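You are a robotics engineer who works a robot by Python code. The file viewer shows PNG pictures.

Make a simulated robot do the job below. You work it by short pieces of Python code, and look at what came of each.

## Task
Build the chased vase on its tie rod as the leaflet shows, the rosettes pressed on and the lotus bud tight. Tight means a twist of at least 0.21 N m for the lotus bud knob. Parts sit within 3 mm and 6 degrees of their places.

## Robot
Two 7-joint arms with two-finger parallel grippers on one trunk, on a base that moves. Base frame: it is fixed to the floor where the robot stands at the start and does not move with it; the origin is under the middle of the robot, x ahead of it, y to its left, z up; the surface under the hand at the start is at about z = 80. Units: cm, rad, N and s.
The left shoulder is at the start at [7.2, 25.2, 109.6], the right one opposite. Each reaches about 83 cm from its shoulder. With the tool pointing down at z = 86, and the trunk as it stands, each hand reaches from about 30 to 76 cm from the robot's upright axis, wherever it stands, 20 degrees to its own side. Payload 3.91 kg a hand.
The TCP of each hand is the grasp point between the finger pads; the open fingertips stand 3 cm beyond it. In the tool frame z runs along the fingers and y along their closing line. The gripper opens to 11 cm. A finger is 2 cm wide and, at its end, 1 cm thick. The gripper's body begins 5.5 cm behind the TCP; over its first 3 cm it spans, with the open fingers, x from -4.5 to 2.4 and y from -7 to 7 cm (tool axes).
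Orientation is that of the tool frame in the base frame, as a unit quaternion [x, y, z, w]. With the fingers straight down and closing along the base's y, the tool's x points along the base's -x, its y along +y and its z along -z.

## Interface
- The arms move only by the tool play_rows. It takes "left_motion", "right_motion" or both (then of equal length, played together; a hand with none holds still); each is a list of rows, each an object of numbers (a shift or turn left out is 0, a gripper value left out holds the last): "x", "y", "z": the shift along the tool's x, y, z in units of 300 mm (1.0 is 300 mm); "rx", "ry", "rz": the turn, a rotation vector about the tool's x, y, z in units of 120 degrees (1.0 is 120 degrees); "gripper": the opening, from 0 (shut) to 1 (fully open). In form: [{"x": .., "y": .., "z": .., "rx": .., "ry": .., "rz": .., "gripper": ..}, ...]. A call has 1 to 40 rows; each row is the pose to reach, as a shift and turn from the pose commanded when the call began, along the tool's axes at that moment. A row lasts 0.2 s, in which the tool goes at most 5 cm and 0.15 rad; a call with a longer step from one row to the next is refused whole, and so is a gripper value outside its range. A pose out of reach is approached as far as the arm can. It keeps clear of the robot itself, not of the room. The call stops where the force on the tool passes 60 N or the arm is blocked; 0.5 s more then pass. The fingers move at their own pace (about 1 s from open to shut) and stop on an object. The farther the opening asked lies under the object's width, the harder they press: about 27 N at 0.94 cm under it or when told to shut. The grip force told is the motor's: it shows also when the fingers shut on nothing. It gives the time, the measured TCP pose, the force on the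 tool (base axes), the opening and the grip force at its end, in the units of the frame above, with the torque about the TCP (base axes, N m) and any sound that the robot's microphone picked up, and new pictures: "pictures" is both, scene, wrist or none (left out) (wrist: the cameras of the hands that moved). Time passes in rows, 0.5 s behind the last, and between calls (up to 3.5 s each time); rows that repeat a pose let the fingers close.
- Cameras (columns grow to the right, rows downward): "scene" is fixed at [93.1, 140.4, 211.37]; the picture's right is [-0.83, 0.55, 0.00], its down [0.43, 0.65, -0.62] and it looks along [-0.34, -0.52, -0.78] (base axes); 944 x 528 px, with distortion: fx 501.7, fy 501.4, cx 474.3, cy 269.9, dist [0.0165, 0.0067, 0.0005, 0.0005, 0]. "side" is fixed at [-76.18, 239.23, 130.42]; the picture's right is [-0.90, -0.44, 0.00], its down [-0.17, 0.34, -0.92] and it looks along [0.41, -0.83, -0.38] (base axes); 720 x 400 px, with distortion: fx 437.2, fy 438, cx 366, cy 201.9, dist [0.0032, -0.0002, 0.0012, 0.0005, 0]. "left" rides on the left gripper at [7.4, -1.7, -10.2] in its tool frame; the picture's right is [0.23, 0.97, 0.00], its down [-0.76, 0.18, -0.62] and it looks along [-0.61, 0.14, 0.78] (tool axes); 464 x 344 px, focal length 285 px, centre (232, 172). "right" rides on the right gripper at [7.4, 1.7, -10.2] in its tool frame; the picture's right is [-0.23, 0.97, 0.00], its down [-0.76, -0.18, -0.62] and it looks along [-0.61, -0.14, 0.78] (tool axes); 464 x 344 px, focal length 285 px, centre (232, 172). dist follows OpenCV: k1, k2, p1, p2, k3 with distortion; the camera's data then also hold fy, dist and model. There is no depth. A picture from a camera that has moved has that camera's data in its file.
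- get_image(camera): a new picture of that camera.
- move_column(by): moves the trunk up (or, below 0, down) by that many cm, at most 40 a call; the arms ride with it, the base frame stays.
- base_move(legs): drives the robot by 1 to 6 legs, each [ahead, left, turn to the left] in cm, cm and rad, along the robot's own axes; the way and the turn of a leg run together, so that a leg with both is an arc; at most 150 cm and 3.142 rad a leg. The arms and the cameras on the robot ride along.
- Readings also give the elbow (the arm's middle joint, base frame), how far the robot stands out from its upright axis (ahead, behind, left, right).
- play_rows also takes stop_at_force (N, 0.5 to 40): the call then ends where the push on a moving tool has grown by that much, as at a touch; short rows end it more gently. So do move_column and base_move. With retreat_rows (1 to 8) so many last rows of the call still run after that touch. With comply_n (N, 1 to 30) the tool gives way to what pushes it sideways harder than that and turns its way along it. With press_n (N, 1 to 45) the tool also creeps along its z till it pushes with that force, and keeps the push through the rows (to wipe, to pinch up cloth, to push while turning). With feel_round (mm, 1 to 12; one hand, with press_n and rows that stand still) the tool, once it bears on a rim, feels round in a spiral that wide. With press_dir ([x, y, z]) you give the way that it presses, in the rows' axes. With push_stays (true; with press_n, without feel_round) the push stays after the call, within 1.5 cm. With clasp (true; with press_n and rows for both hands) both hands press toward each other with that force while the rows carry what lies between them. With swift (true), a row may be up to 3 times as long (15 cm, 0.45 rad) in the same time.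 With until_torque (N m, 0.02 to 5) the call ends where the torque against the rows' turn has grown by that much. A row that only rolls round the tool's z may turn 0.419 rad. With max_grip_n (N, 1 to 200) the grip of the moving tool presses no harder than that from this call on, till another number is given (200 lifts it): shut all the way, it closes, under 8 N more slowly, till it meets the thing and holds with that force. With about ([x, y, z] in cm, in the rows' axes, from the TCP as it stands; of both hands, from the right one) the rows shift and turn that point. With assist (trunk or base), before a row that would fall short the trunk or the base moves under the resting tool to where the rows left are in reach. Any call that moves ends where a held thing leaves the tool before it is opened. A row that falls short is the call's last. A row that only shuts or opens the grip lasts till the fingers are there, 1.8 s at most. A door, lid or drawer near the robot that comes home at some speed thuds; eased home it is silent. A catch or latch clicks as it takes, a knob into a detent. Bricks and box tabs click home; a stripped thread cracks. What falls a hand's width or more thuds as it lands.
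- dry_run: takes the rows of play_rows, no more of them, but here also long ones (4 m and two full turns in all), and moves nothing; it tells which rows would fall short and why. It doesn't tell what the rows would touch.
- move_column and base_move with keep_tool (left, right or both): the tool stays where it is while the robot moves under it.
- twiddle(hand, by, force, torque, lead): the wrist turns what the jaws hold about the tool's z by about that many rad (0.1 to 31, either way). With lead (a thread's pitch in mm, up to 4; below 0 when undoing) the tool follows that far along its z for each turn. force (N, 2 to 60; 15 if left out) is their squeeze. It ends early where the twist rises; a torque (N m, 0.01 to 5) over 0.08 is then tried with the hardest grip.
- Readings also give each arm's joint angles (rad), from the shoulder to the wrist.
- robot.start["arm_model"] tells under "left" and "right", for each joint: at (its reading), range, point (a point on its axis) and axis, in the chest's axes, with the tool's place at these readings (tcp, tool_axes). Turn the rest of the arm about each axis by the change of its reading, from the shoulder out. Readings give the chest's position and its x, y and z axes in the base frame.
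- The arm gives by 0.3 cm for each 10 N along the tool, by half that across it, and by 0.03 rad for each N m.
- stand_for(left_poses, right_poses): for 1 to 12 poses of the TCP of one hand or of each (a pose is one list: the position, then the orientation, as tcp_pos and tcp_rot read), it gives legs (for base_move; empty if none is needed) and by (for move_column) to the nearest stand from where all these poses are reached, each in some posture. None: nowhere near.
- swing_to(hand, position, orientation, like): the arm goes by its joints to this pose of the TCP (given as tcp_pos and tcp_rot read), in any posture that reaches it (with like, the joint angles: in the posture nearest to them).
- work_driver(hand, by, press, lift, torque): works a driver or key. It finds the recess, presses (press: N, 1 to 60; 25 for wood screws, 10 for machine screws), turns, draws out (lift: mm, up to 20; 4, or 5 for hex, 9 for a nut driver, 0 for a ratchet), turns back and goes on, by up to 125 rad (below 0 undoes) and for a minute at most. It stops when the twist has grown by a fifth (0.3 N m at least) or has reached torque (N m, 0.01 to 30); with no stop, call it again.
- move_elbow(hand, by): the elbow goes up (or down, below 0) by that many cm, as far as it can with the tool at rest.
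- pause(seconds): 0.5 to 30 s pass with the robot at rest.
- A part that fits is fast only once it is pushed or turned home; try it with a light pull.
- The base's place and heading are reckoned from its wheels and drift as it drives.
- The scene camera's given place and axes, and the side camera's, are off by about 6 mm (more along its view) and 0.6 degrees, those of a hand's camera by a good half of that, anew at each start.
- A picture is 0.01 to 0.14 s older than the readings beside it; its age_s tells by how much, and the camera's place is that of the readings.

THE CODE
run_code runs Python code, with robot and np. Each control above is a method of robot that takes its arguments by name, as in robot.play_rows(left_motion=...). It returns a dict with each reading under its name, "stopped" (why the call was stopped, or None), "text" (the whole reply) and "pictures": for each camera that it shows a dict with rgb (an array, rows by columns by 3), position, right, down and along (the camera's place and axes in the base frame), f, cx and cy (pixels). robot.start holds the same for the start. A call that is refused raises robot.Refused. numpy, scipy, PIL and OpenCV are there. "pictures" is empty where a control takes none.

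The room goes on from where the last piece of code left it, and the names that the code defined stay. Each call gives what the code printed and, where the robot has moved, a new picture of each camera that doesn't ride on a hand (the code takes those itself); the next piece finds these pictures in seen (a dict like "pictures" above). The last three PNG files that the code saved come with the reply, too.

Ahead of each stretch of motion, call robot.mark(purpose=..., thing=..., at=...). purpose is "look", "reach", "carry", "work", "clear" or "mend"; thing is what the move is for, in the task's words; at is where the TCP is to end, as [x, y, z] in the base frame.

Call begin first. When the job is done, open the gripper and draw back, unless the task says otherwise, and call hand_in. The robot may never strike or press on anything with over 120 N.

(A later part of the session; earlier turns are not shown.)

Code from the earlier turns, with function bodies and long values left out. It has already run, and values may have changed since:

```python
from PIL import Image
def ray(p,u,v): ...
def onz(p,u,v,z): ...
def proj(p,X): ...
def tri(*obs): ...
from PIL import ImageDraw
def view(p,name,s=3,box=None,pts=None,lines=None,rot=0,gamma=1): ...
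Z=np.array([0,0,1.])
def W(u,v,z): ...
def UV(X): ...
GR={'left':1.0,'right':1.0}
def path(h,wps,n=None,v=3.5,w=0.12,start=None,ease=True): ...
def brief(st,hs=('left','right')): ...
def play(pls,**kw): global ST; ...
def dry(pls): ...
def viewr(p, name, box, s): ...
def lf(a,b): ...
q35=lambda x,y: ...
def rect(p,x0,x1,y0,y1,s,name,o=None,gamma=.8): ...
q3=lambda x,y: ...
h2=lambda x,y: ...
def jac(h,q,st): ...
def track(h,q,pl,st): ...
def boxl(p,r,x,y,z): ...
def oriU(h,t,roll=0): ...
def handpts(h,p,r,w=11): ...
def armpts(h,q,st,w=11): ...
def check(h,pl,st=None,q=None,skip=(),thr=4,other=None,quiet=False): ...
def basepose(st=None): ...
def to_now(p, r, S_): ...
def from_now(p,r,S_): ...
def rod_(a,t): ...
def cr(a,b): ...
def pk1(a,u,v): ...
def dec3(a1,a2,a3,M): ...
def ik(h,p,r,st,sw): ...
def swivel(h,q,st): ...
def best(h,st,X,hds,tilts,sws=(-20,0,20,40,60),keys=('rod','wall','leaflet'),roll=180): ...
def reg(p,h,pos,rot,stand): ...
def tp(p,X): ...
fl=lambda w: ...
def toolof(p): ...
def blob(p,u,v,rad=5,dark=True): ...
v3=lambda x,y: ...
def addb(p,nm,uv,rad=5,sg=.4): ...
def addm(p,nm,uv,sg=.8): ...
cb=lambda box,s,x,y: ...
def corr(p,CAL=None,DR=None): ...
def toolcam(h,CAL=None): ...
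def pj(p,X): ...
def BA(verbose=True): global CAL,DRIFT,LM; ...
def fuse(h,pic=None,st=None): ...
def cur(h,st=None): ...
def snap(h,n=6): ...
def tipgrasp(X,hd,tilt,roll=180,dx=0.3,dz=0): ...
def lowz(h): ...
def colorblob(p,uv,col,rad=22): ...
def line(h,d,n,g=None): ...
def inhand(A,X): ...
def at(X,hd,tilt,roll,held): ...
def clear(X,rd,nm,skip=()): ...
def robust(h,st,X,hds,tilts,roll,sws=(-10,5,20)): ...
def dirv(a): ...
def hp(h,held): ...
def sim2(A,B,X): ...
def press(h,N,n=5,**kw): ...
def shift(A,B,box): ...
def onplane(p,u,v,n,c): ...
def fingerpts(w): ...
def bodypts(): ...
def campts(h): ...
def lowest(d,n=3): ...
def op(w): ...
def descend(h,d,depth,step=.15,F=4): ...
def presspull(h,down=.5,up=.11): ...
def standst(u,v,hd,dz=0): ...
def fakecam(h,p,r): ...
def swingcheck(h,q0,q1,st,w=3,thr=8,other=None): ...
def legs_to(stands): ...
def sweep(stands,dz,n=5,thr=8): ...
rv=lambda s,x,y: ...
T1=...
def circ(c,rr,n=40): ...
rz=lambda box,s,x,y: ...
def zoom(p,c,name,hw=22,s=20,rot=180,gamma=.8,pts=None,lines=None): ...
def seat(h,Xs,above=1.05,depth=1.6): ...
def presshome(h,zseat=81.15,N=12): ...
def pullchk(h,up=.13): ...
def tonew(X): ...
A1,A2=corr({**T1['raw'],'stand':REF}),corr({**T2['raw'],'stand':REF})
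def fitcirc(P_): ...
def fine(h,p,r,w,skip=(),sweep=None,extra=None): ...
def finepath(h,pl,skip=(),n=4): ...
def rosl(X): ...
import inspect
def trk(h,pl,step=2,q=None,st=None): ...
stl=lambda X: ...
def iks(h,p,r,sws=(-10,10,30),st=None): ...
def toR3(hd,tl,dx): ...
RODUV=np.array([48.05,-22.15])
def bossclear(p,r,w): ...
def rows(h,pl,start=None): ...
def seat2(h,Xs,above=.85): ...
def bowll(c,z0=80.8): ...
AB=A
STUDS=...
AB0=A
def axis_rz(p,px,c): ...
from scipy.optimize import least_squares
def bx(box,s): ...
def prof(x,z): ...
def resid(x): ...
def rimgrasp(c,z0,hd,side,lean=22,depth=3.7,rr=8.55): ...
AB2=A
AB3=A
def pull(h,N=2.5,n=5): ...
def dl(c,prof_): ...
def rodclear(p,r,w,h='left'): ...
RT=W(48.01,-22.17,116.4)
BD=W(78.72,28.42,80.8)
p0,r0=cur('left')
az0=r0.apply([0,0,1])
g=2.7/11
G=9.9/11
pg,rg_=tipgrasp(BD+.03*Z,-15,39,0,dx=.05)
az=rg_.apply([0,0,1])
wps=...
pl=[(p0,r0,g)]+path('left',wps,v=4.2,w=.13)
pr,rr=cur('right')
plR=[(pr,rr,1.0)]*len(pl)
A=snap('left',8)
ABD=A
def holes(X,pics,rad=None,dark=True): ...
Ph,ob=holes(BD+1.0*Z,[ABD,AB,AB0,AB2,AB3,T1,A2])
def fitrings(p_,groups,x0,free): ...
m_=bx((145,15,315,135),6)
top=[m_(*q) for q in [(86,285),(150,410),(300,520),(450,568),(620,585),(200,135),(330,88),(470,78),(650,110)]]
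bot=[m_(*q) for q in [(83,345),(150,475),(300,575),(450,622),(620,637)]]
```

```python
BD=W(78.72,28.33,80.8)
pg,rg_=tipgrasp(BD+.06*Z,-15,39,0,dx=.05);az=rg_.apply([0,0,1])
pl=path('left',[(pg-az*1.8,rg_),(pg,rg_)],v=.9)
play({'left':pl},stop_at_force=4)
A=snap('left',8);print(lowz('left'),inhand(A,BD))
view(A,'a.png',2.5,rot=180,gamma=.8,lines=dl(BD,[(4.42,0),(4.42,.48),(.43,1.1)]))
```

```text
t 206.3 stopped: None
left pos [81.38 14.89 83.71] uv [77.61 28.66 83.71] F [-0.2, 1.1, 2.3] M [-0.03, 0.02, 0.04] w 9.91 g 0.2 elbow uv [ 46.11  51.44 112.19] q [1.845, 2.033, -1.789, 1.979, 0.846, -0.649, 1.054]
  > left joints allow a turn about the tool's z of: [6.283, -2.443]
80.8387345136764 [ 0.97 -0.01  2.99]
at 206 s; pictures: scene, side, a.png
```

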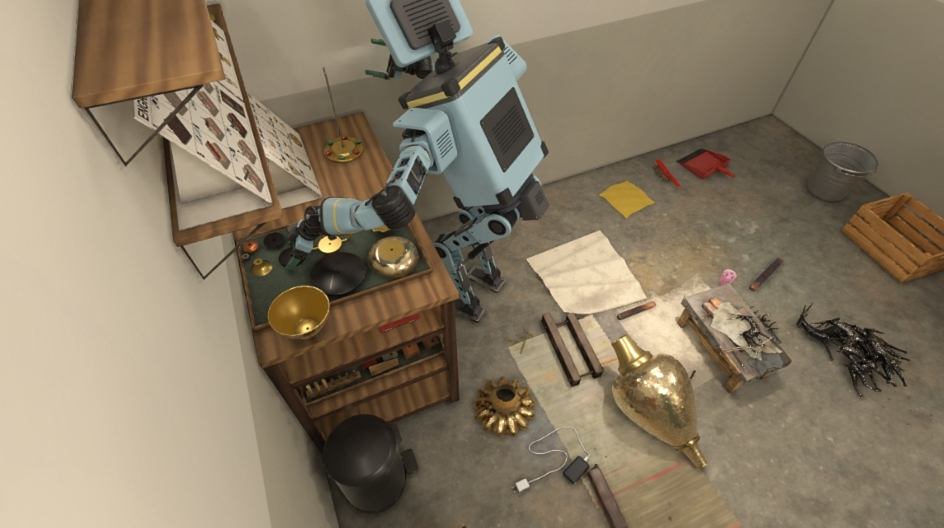

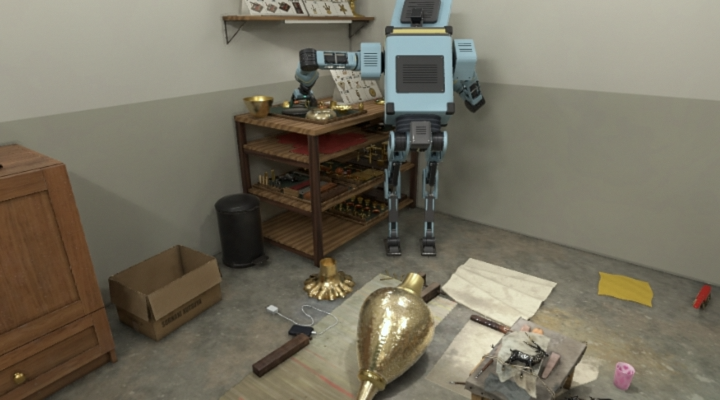

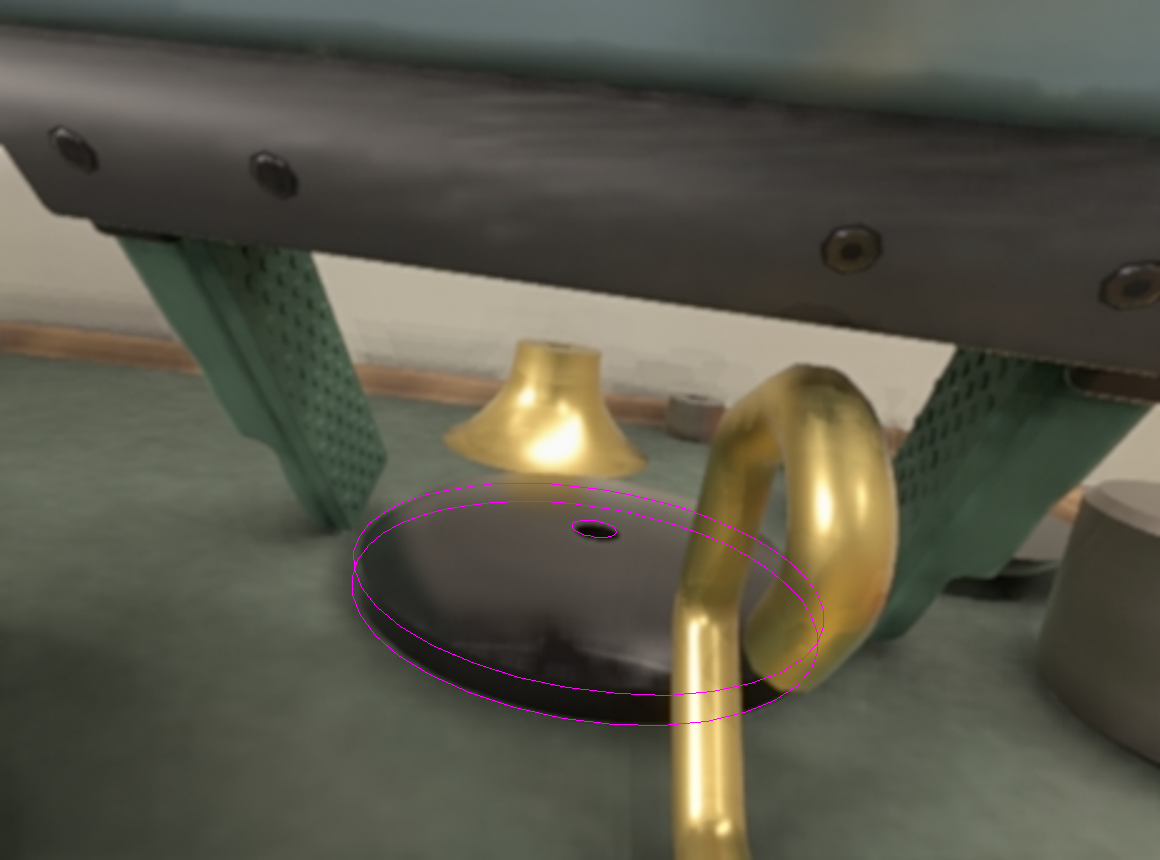

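```python
p,r=cur('left');play({'left':[(p+.04*Z,r,0.0)]})
A=snap('left',8);AH0=A;held=inhand(A,BD);print(held,lowz('left'));held[1]=0
hpx=blob(A,*proj(A,BD+1.1*Z)[0],rad=11);print(hpx,UV(onz(A,*hpx,81.87)))
view(A,'a.png',2.5,rot=180,gamma=.8,lines=dl(BD,[(4.42,0),(4.42,.48),(.43,1.1)]))
```

```text
t 207.3 stopped: None
left pos [81.34 14.87 83.71] uv [77.57 28.63 83.71] F [-0.2, 0.1, 0.4] M [0.01, -0.03, 0.0] w 8.66 g 27.0 elbow uv [ 46.11  51.44 112.19] q [1.847, 2.035, -1.789, 1.981, 0.843, -0.649, 1.056]
  > left joints allow a turn about the tool's z of: [6.283, -2.443]
[0.95 0.02 3.02] 80.84179461933866
(np.float64(226.35443438618154), np.float64(131.08071973052023)) [78.63 28.33 81.87]
at 207 s; pictures: scene, side, a.png
```

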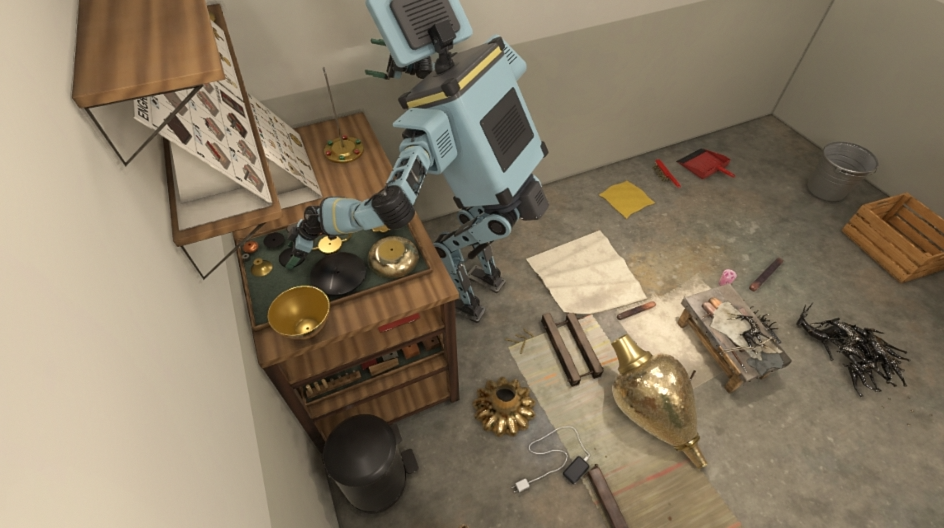

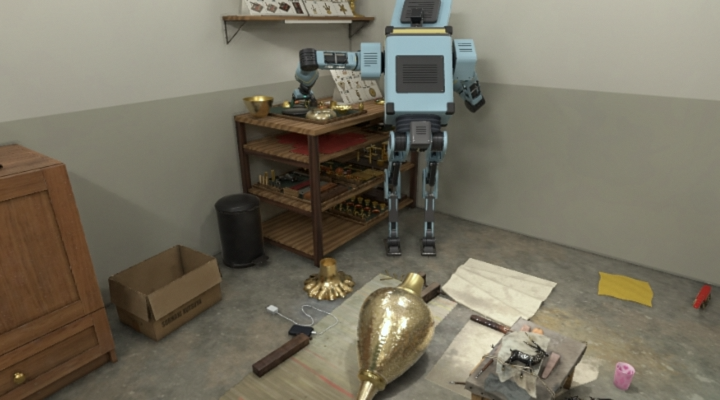

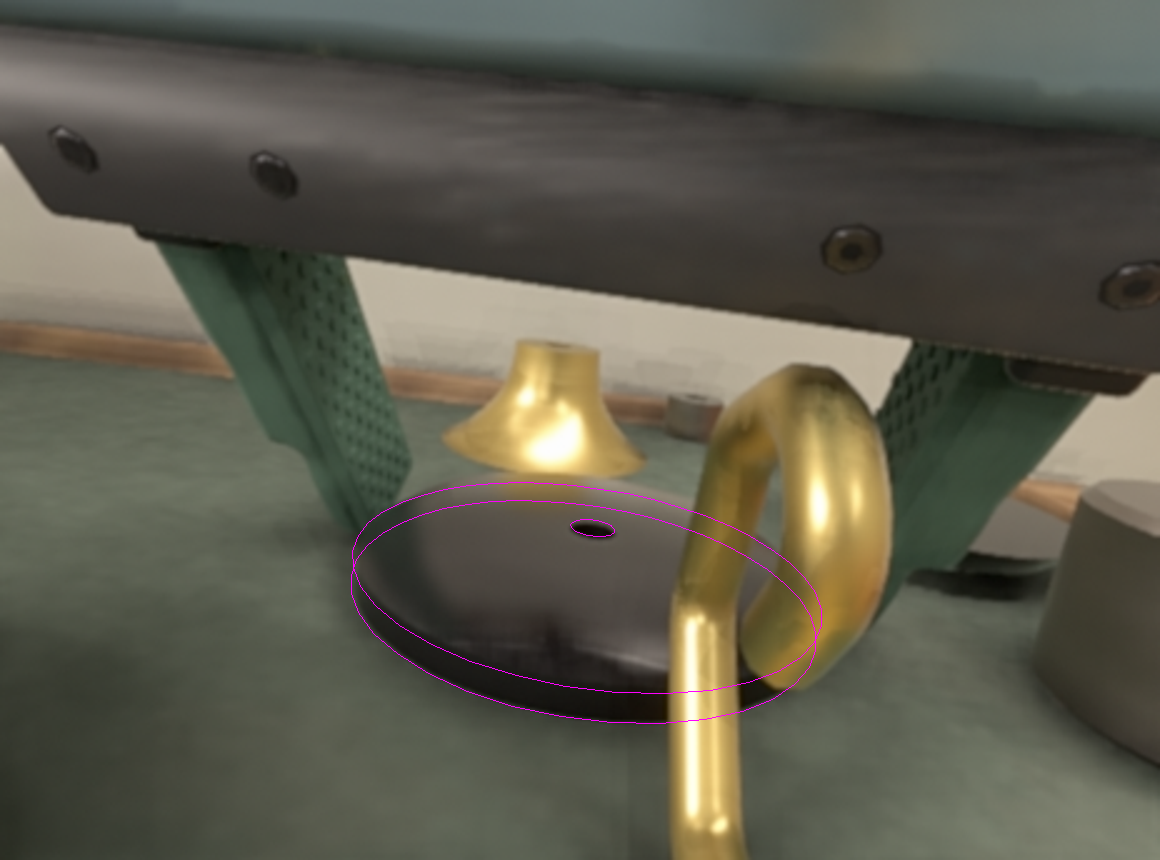

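```python
p0,r0=cur('left')
pa,ra=at(RT+3.2*Z,-70,39,0,held)
robot.mark(purpose='carry',thing='small black dome',at=pa.tolist())
pl=path('left',[(p0+2*Z+W(.2,0,0),r0),(p0+7*Z+W(.3,-.3,0),r0)],v=2)
play({'left':pl})
A=snap('left',8);AH1=A
def heldl(h,prof_,held_=None,rg=None):
    p,r=cur(h);c=p+r.apply(held if held_ is None else held_);return dl(c,prof_)
PBD=[(4.39,0),(4.39,.48),(.43,1.07)]
view(A,'a.png',2.5,rot=180,gamma=.8,lines=heldl('left',PBD))
print(blob(A,*hpx,rad=11))
p0,r0=cur('left')
wps=[(W(72,20,98),oriU(-25,39,0)),(W(60,2,112),oriU(-48,39,0)),(pa+W(2,8,.8),oriU(-66,39,0)),(pa,ra)]
pl=path('left',wps,v=4.2,w=.12);trk('left',pl,4);check('left',pl,thr=8);print(dry({'left':pl+[(pa-37*Z,ra,None)]}))
print([UV(p+r.apply(held)).round(0).tolist() for p,r,_ in pl[-8:]])
```

```text
t 208.9 stopped: None
left pos [81.63 14.52 90.79] uv [77.92 28.34 90.79] F [-0.1, 0.0, -2.6] M [0.01, -0.02, -0.01] w 8.66 g 26.9 elbow uv [ 45.07  51.79 113.56] q [1.822, 2.093, -1.567, 2.023, 1.07, -0.789, 0.874]
  > left joints allow a turn about the tool's z of: [6.283, -2.443]
(np.float64(226.37234742326388), np.float64(131.15235395449116))
0 [77. 27. 92.] [ 1.82  2.1  -1.54  2.05  1.08 -0.81  0.87] sw 13 d 38 e 0.0 [ 45.  52. 114.]
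4 [ 70.  17. 100.] [ 1.85  2.03 -1.23  2.3   1.25 -1.1   0.84] sw 2 d 32 e 0.0 [ 46.  51. 114.]
8 [ 63.   6. 109.] [ 1.93  1.65 -0.88  2.35  1.42 -1.51  0.88] sw -14 d 30 e 0.0 [ 55.  43. 112.]
12 [ 55.  -5. 119.] [ 2.19  1.05 -0.81  2.16  1.48 -1.9   0.95] sw -28 d 35 e 0.0 [ 62.  25. 114.]
16 [ 48. -17. 123.] [ 2.31  0.64 -0.92  1.85  1.39 -1.88  0.87] sw -24 d 43 e 0.0 [ 59.  12. 118.]
18 [ 48. -21. 123.] [ 2.3   0.55 -0.96  1.76  1.34 -1.82  0.82] sw -22 d 45 e 0.0 [ 58.   9. 118.]
left n 19 err 0.03 0.000 q [ 2.3   0.55 -0.96  1.76  1.34 -1.82  0.82] margin 0.07 j6 dq 0.15 elb [ 58.   9. 118.] {'rod': (4.7, 'finger', 18), 'leaflet': (7.8, 'finger', 6), 'h2': (6.3, 'finger', 0)}
every row is in reach
[[58.0, -3.0, 113.0], [56.0, -6.0, 116.0], [53.0, -8.0, 118.0], [52.0, -11.0, 120.0], [50.0, -14.0, 120.0], [49.0, -18.0, 120.0], [48.0, -21.0, 120.0], [48.0, -22.0, 120.0]]
at 209 s; pictures: scene, side, a.png
```

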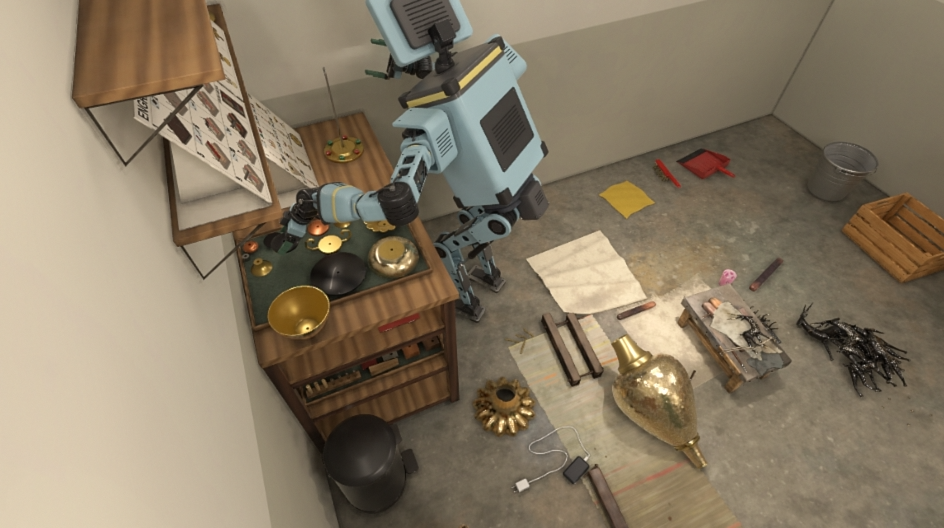

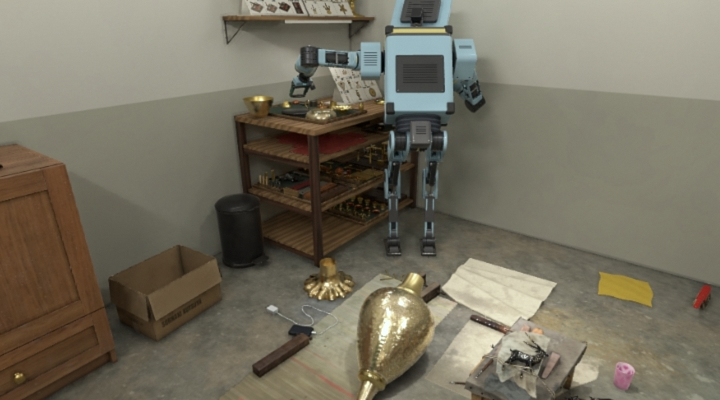

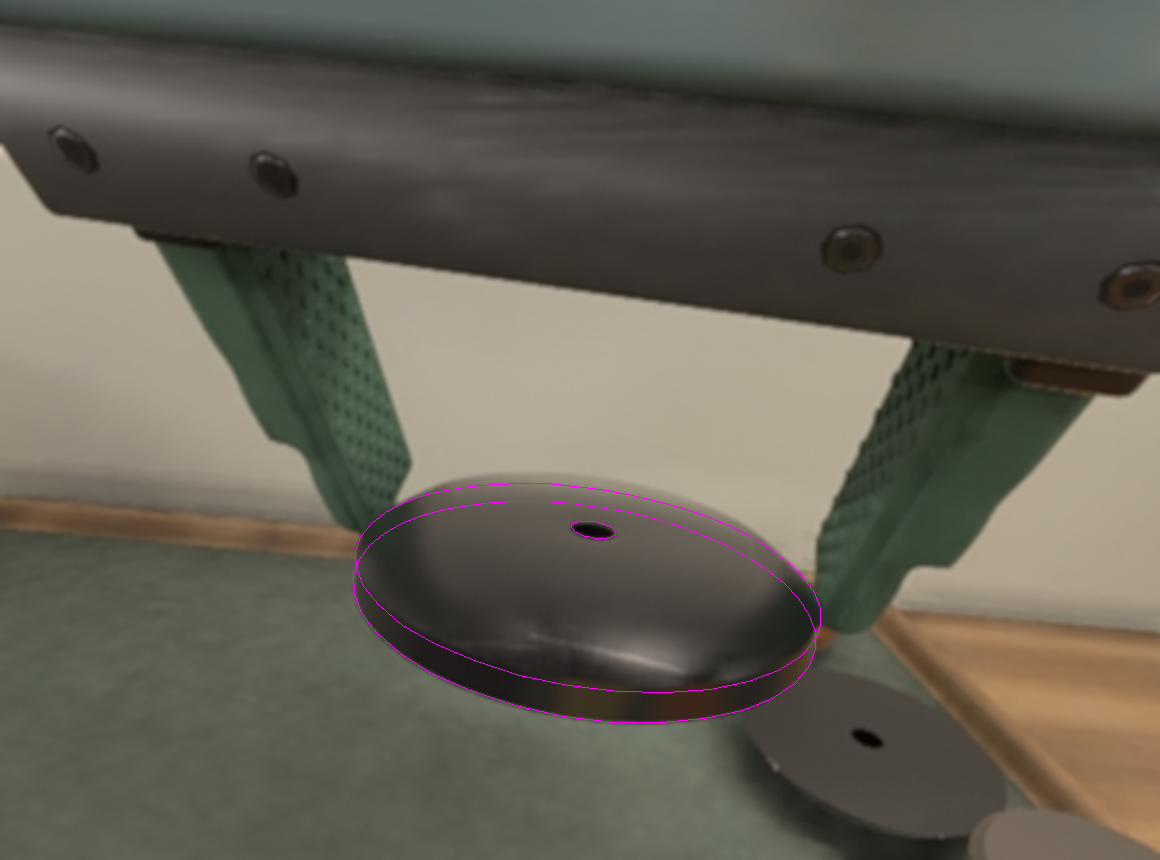

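```python
wps=[(W(72.5,20,98),oriU(-32,39,0)),(W(61,2,112),oriU(-60,39,0)),(pa+W(2,8,.8),oriU(-72,39,0)),(pa,ra)]
pl=path('left',wps,v=4.2,w=.12);check('left',pl,thr=8)
play({'left':pl})
A=snap('left',10);B=snap('right',10);AT0,BT0=A,B
print(UV(hp('left',held)),blob(A,*hpx,rad=11))
rodl=[circ(RT,.39),circ(RT-2*Z,.39),np.array([RT,RT-8*Z])]
view(A,'a.png',2.5,rot=180,gamma=.8,lines=heldl('left',PBD)+rodl)
zoom(B,proj(B,RT+1.5*Z)[0],'b.png',hw=60,s=7,rot=-90,gamma=.7,lines=heldl('left',PBD)+rodl)
```

```text
left n 19 err 0.03 0.000 q [ 2.32  0.56 -0.98  1.76  1.35 -1.81  0.83] margin 0.13 j6 dq 0.16 elb [ 58.  10. 118.] {'rod': (4.7, 'finger', 18), 'leaflet': (7.6, 'finger', 6), 'h2': (6.4, 'finger', 0)}
t 213.2 stopped: None
left pos [ 43.29 -28.84 122.35] uv [ 47.6  -20.97 122.35] F [-0.1, 1.0, -2.5] M [0.01, 0.01, -0.03] w 8.66 g 27.2 elbow uv [ 57.78  10.71 119.34] q [2.395, 0.597, -1.075, 1.761, 1.412, -1.738, 0.845]
  > left joints allow a turn about the tool's z of: [3.84, -2.094]
[ 47.91 -22.13 119.43] (np.float64(226.33075199002442), np.float64(131.11247760320484))
at 213 s; pictures: scene, side, a.png, b.png
```

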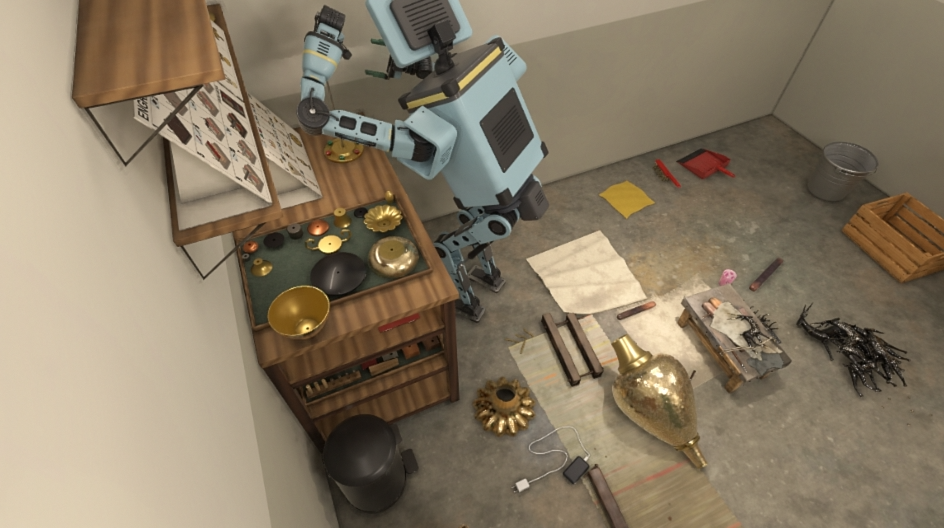

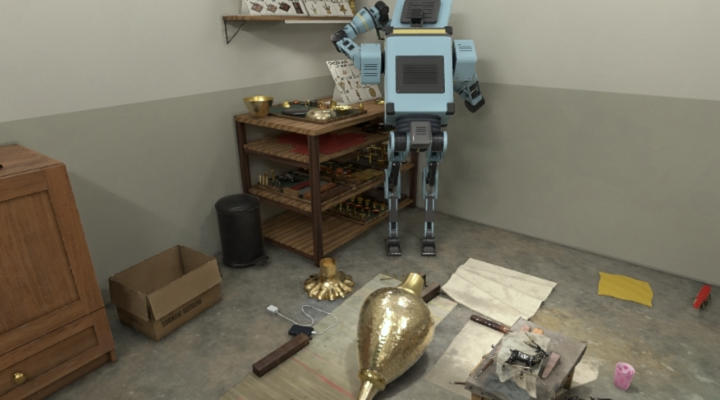

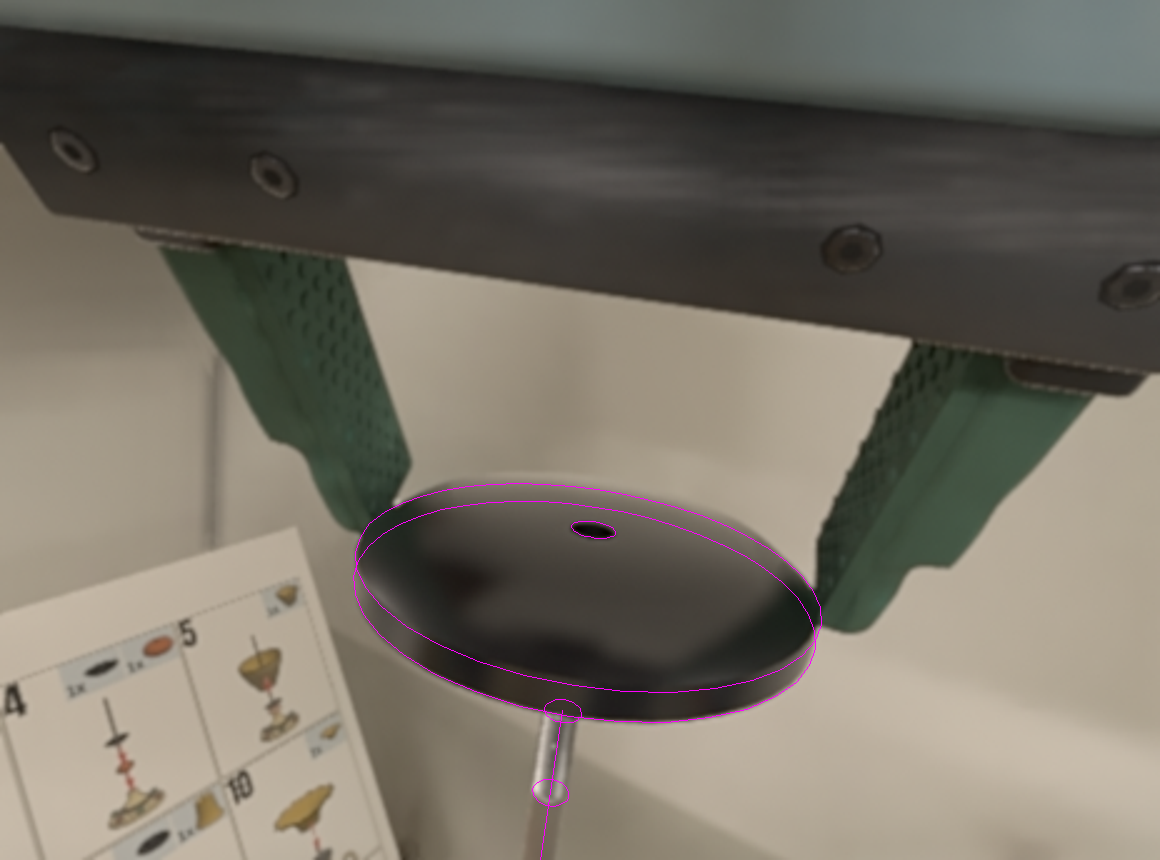

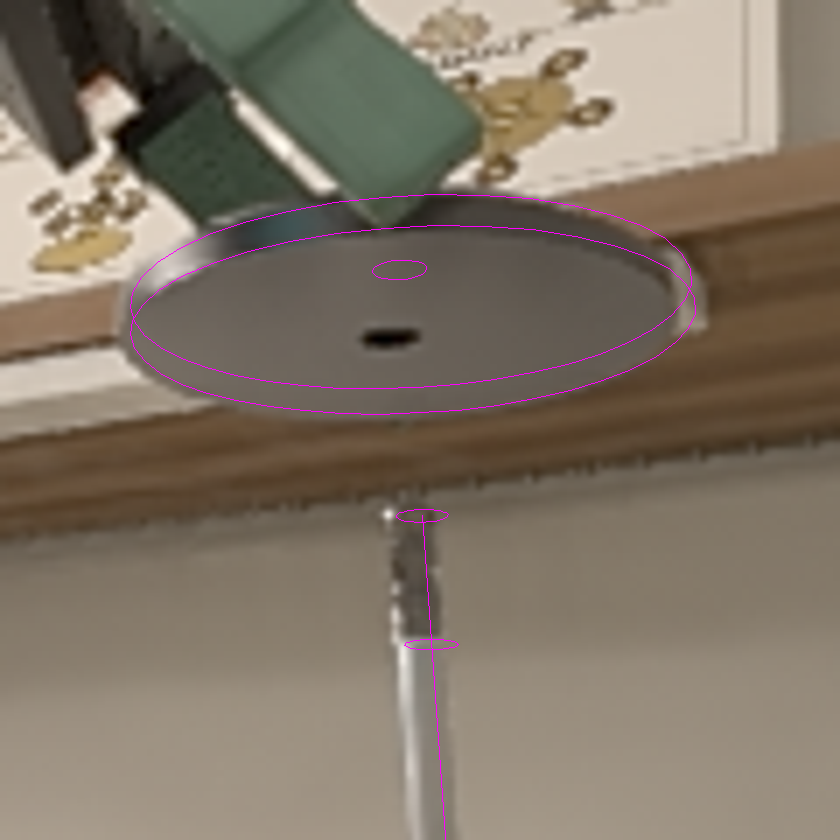

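```python
from scipy.ndimage import map_coordinates
def latdir(p_,X):
    d=X-p_['position'];d[2]=0;d/=np.linalg.norm(d);return np.array([d[1],-d[0],0]),d   # right, forward
def rect(p_,X,srange,zrange,res=.02,col=False):
    e,_=latdir(p_,X);s=np.arange(srange[0],srange[1],res);z=np.arange(zrange[1],zrange[0],-res)
    P=X[None,None]*[1,1,0]+s[None,:,None]*e+z[:,None,None]*Z;px=proj(p_,P.reshape(-1,3));a=np.asarray(p_['rgb'],float)
    im=np.stack([map_coordinates(a[...,c],[px[:,1],px[:,0]],order=3,mode='nearest') for c in range(3)],-1).reshape(len(z),len(s),3)
    return s,z,im
def rods(p_,z0,z1,X=None,R_=.39):
    X=RT if X is None else X;s,z,im=rect(p_,X,(-1.2,1.2),(z0,z1));pr_=im.mean(0);g=np.linalg.norm(np.gradient(pr_,axis=0),axis=1)
    bgl=pr_[:12].mean(0);bgr=pr_[-12:].mean(0)
    best_=max(((np.sqrt(np.interp(c-w,s,g)*np.interp(c+w,s,g)),c,w) for c in np.arange(-.5,.5,.005) for w in np.arange(R_-.03,R_+.05,.01)))
    return round(best_[1],3),round(best_[2],2)
def sz(p_,px,X=None):
    X=RT if X is None else X;e,f=latdir(p_,X);o,d=ray(p_,*px);P=o+d*((X-o)@f)/(d@f);return round(float((P-X)@e),3),round(float(P[2]),2)
def rectview(items,name,srange=(-2.5,2.5),zrange=(111,122),res=.0125,gamma=.7,marks=()):
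    ims=[]
    for p_ in items:
        s,z,im=rect(p_,RT,srange,zrange,res);im=(255*(np.clip(im,0,255)/255)**gamma).astype(np.uint8);I=Image.fromarray(im);d=ImageDraw.Draw(I)
        for x in(-.39,0,.39):
            xx=(x-srange[0])/res
            for y in range(0,I.height,16):d.line((xx,y,xx,y+3),fill=(255,0,255))
        for zz in np.arange(np.ceil(zrange[0]),zrange[1]):y=(zrange[1]-zz)/res;d.line((0,y,10,y),fill=(0,255,255));d.text((12,y-5),str(int(zz)),fill=(0,255,255))
        ims.append(np.asarray(I))
    Image.fromarray(np.hstack(ims)).save(name)
rectview([A,B],'a.png')
for nm,p_ in(('A',A),('B',B)):
    print(nm,[rods(p_,a,b) for a,b in((114.6,115.9),(112.5,114),(110.5,112.5))],UV(latdir(p_,RT)[0]))
mB=zoom(B,proj(B,RT+1.5*Z)[0],'b.png',hw=60,s=7,rot=-90)
hb=blob(B,*mB(390,338),rad=6);print('hole B',sz(B,hb),'hole A',sz(A,hpx))
```

```text
A [(np.float64(-0.02), np.float64(0.36)), (np.float64(-0.04), np.float64(0.36)), (np.float64(0.1), np.float64(0.36))] [-0.89 -0.45  0.  ]
B [(np.float64(-0.21), np.float64(0.37)), (np.float64(-0.16), np.float64(0.36)), (np.float64(-0.16), np.float64(0.36))] [ 0.34 -0.94  0.  ]
hole B (-0.298, 119.35) hole A (0.06, 120.43)
at 213 s; pictures: a.png, b.png
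```

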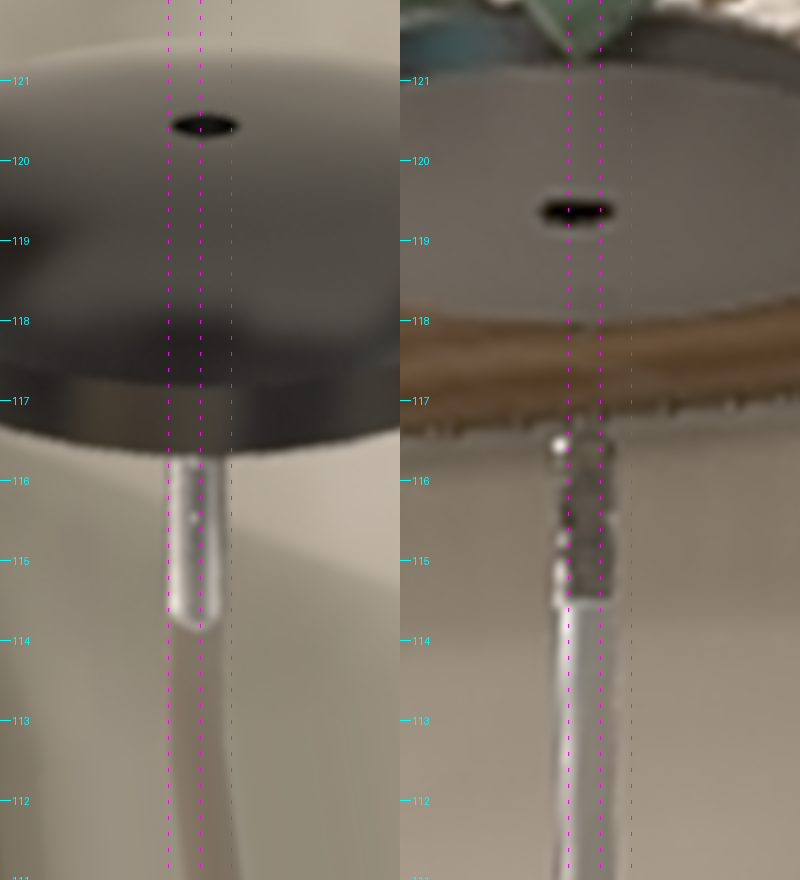

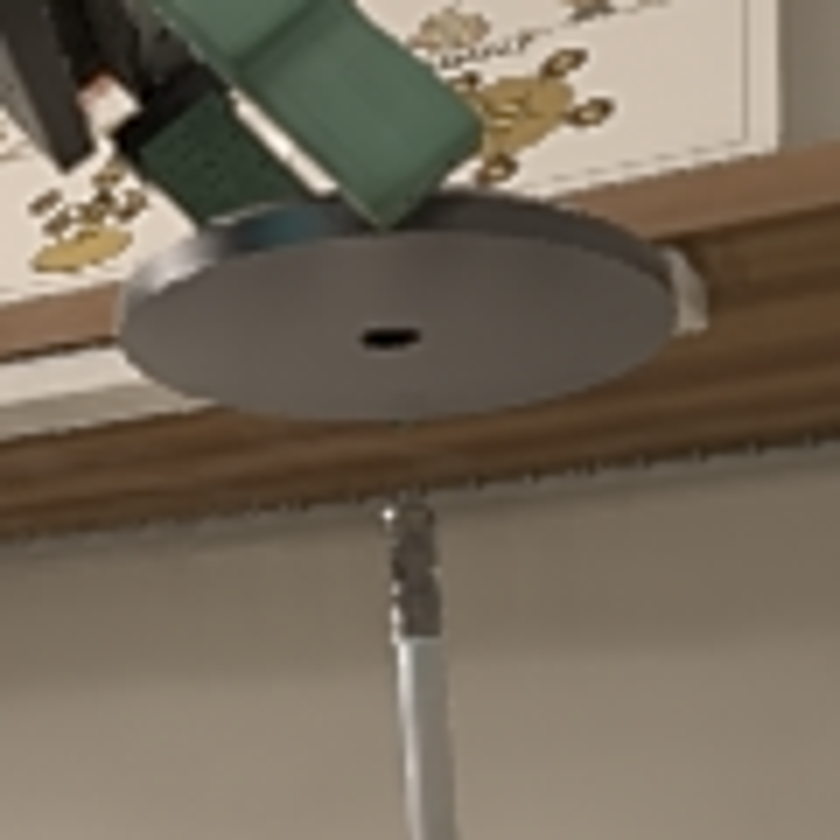

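```python
def solve2(A,B,dA,dB):
    eA=latdir(A,RT)[0];eB=latdir(B,RT)[0];x=np.linalg.solve(np.array([eA[:2],eB[:2]]),[dA,dB]);return np.array([x[0],x[1],0])
d=solve2(A,B,-.10,.11);print(UV(d))
p,r=cur('left')
robot.mark(purpose='carry',thing='small black dome, down the rod',at=(p-37.3*Z).tolist())
play({'left':path('left',[(p+d-2.4*Z,r)],v=1,ease=False)})
A=snap('left',10);B=snap('right',10)
def pxat(p_,s,z): return proj(p_,RT*[1,1,0]+s*latdir(p_,RT)[0]+z*Z)[0]
hb=blob(B,*pxat(B,-.19,117.0),rad=6)
print('A rod',[rods(A,a,b) for a,b in((112.6,113.6),(111.5,112.5))],'hole',sz(A,hpx));print('B rod',[rods(B,a,b) for a,b in((114.6,115.5),(112.5,114))],'hole',sz(B,hb))
rectview([A,B],'a.png');print(UV(hp('left',held)))
```

```text
[ 0.14 -0.06  0.  ]
t 214.1 stopped: None
left pos [ 43.18 -28.95 119.86] uv [ 47.51 -21.1  119.86] F [-0.3, -0.5, -0.7] M [0.02, 0.01, 0.01] w 8.66 g 26.5 elbow uv [ 58.42  11.54 118.44] q [2.349, 0.627, -1.098, 1.822, 1.388, -1.698, 0.871]
  > left joints allow a turn about the tool's z of: [3.84, -2.094]
A rod [(np.float64(0.04), np.float64(0.36)), (np.float64(-0.03), np.float64(0.37))] hole (0.041, 118.0)
B rod [(np.float64(-0.12), np.float64(0.36)), (np.float64(-0.14), np.float64(0.36))] hole (-0.182, 116.89)
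[ 47.95 -22.17 116.98]
at 214 s; pictures: scene, side, a.png
```

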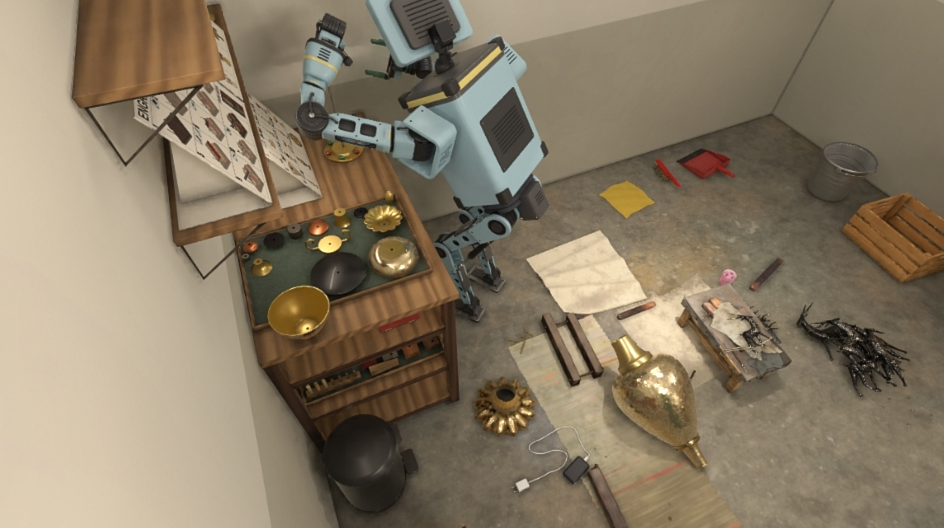

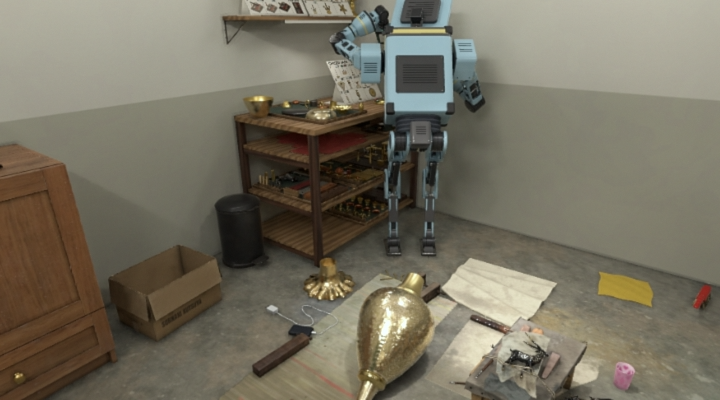

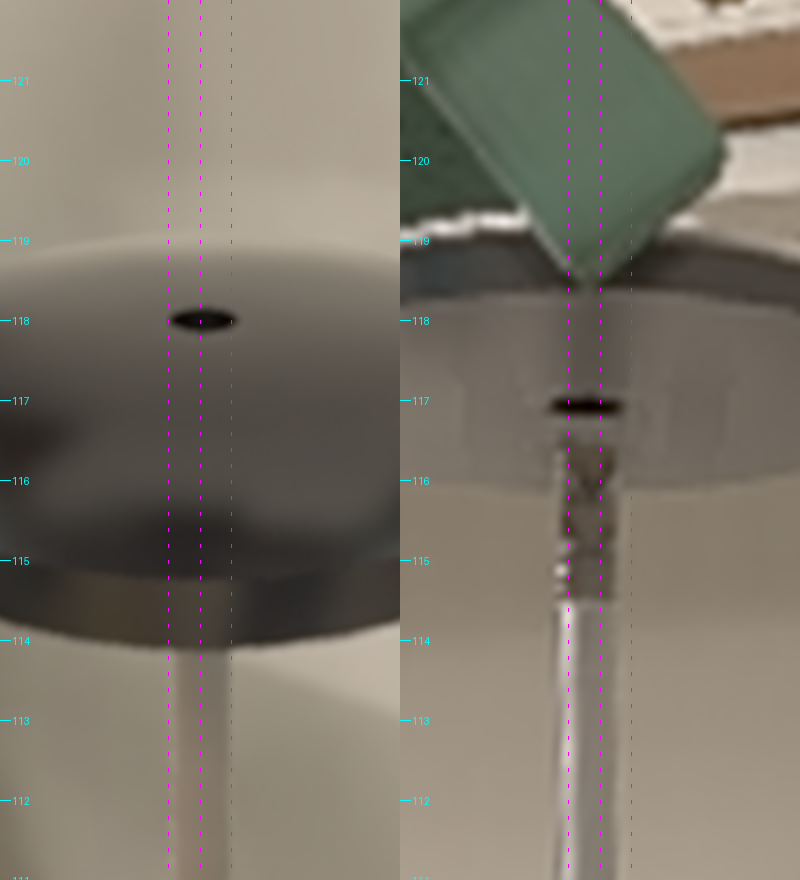

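```python
p,r=cur('left');d=solve2(A,B,-.02,.03)
pl=[(p+d-z*Z,r,None) for z in (.15,.3,.45,.6,.8,1.0,1.3,1.7,2.2,2.7,3.2)]
play({'left':pl},stop_at_force=3)
A=snap('left',6);B=snap('right',6);rectview([A,B],'a.png');print(UV(hp('left',held)))
```

```text
t 216.7 stopped: None
left pos [ 43.46 -29.04 116.86] uv [ 47.81 -21.14 116.86] F [-0.1, 0.2, -1.0] M [-0.04, -0.07, 0.0] w 8.65 g 27.2 elbow uv [ 59.08  11.88 116.22] q [2.286, 0.656, -1.112, 1.892, 1.347, -1.663, 0.899]
  > left joints allow a turn about the tool's z of: [3.84, -2.094]
[ 48.14 -22.26 113.85]
at 217 s; pictures: scene, side, a.png
```

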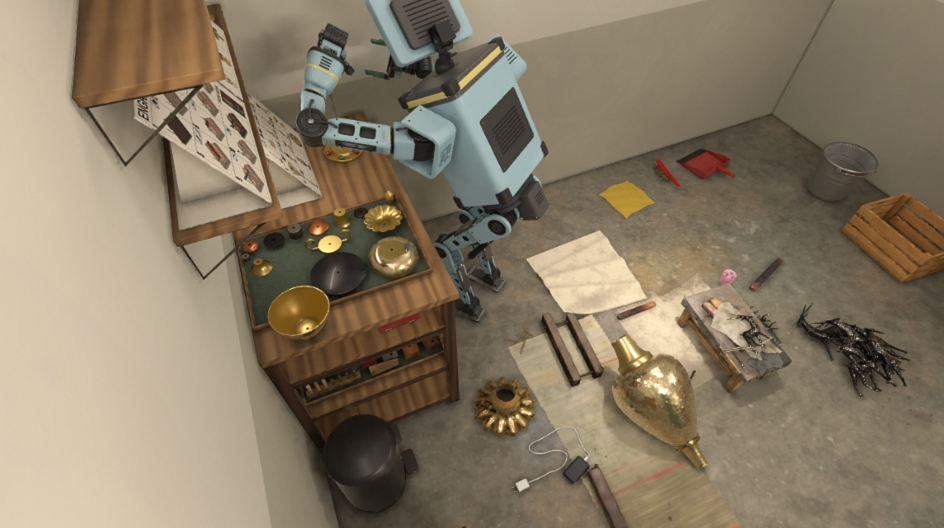

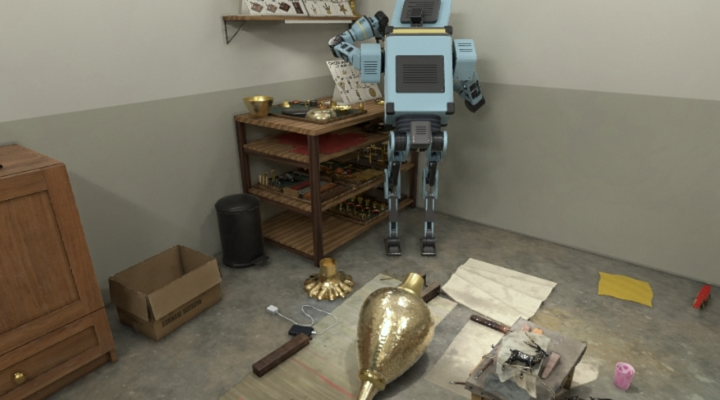

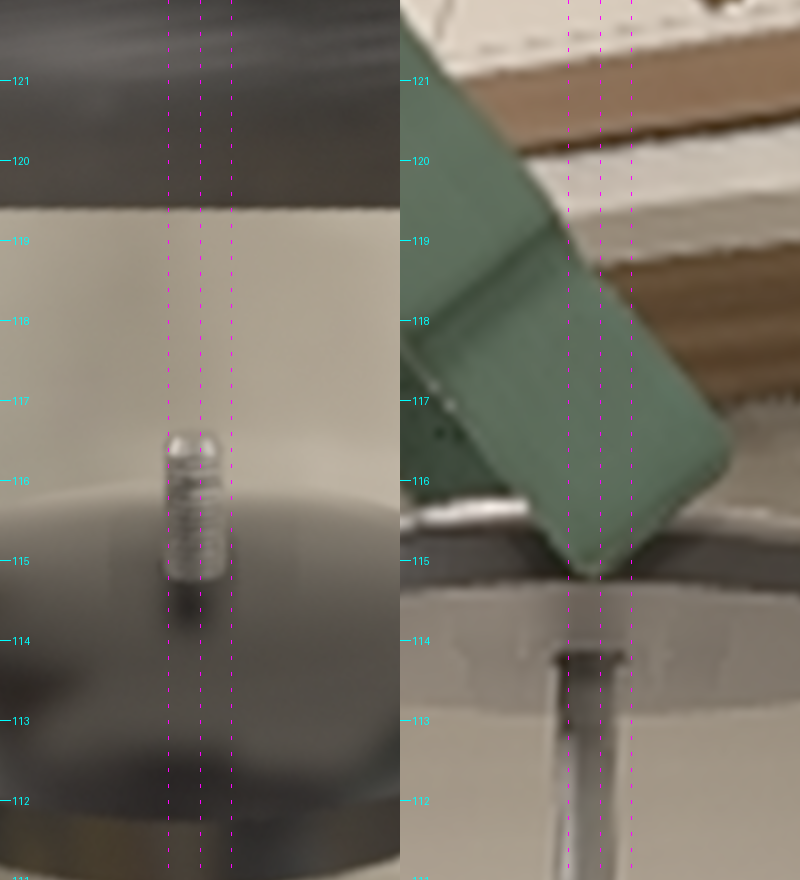

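```python
rectview([B],'a.png',srange=(-12,6),zrange=(111,130),res=.025)
def rosclear(p,r,w):
    X=p+r.apply(fingerpts(w));o=9
    for x in STUDS.values():
        a=np.hypot(X[:,0]-x[0],X[:,1]-x[1]);pr_=np.array([(0,1.35),(.45,1.3),(.8,1.1),(1.03,.85),(1.03,.4)])
        o=min(o,np.hypot(a[:,None]-pr_[:,0],X[:,2][:,None]-81.17-pr_[:,1]).min())
    return round(o,2)
for hd in(-70,-60,-50):
    p_,r_=at(W(*RODUV,82),hd,39,0,held);print(hd,rosclear(p_,r_,8.7),rosclear(p_,r_,9.6))
```

```text
-70 0.45 0.26
-60 1.02 0.88
-50 1.52 1.43
at 217 s; pictures: a.png
```

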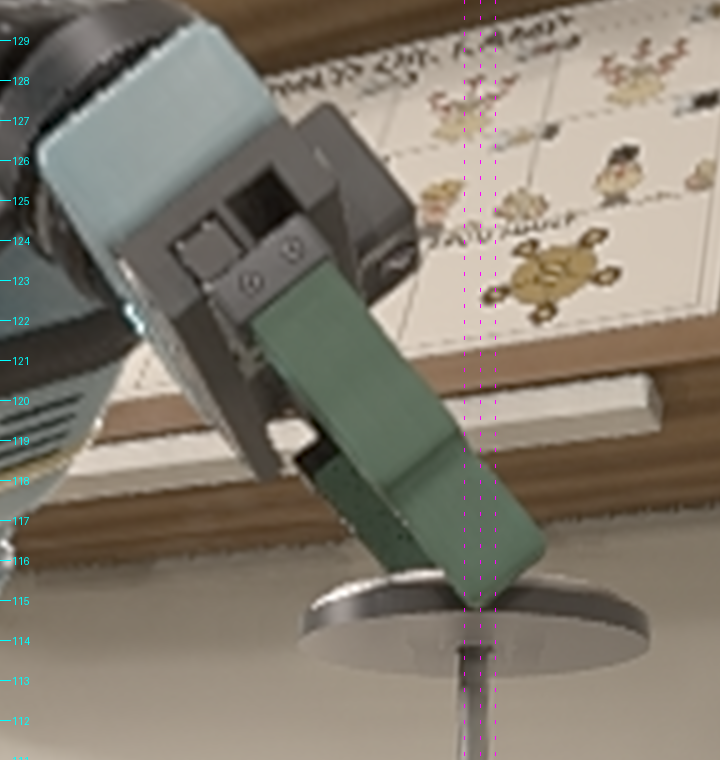

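```python
p,r=cur('left');c0=hp('left',held);r_start=r
pl=[(p-z*Z,r,None) for z in np.cumsum([.5,1,1.4,1.6,1.6,1.6,1.6,1.4,1,.5])]
play({'left':pl},comply_n=3)
A=snap('left',6);p1,r1=cur('left');print(UV(hp('left',held)),np.degrees((r.inv()*r1).as_rotvec()))
view(A,'a.png',2,rot=180,gamma=.8,lines=heldl('left',PBD))
```

```text
t 219.2 stopped: None
left pos [ 43.44 -29.01 104.47] uv [ 47.78 -21.11 104.47] F [-0.5, -0.4, -1.7] M [0.05, -0.01, 0.01] w 8.65 g 27.1 elbow uv [ 60.59  14.05 109.44] q [2.042, 0.744, -1.196, 2.086, 1.127, -1.52, 0.988]
  > left joints allow a turn about the tool's z of: [4.014, -2.269]
[ 48.13 -22.2  101.58] [ 0.14 -0.03  0.12]
at 219 s; pictures: scene, side, a.png
```

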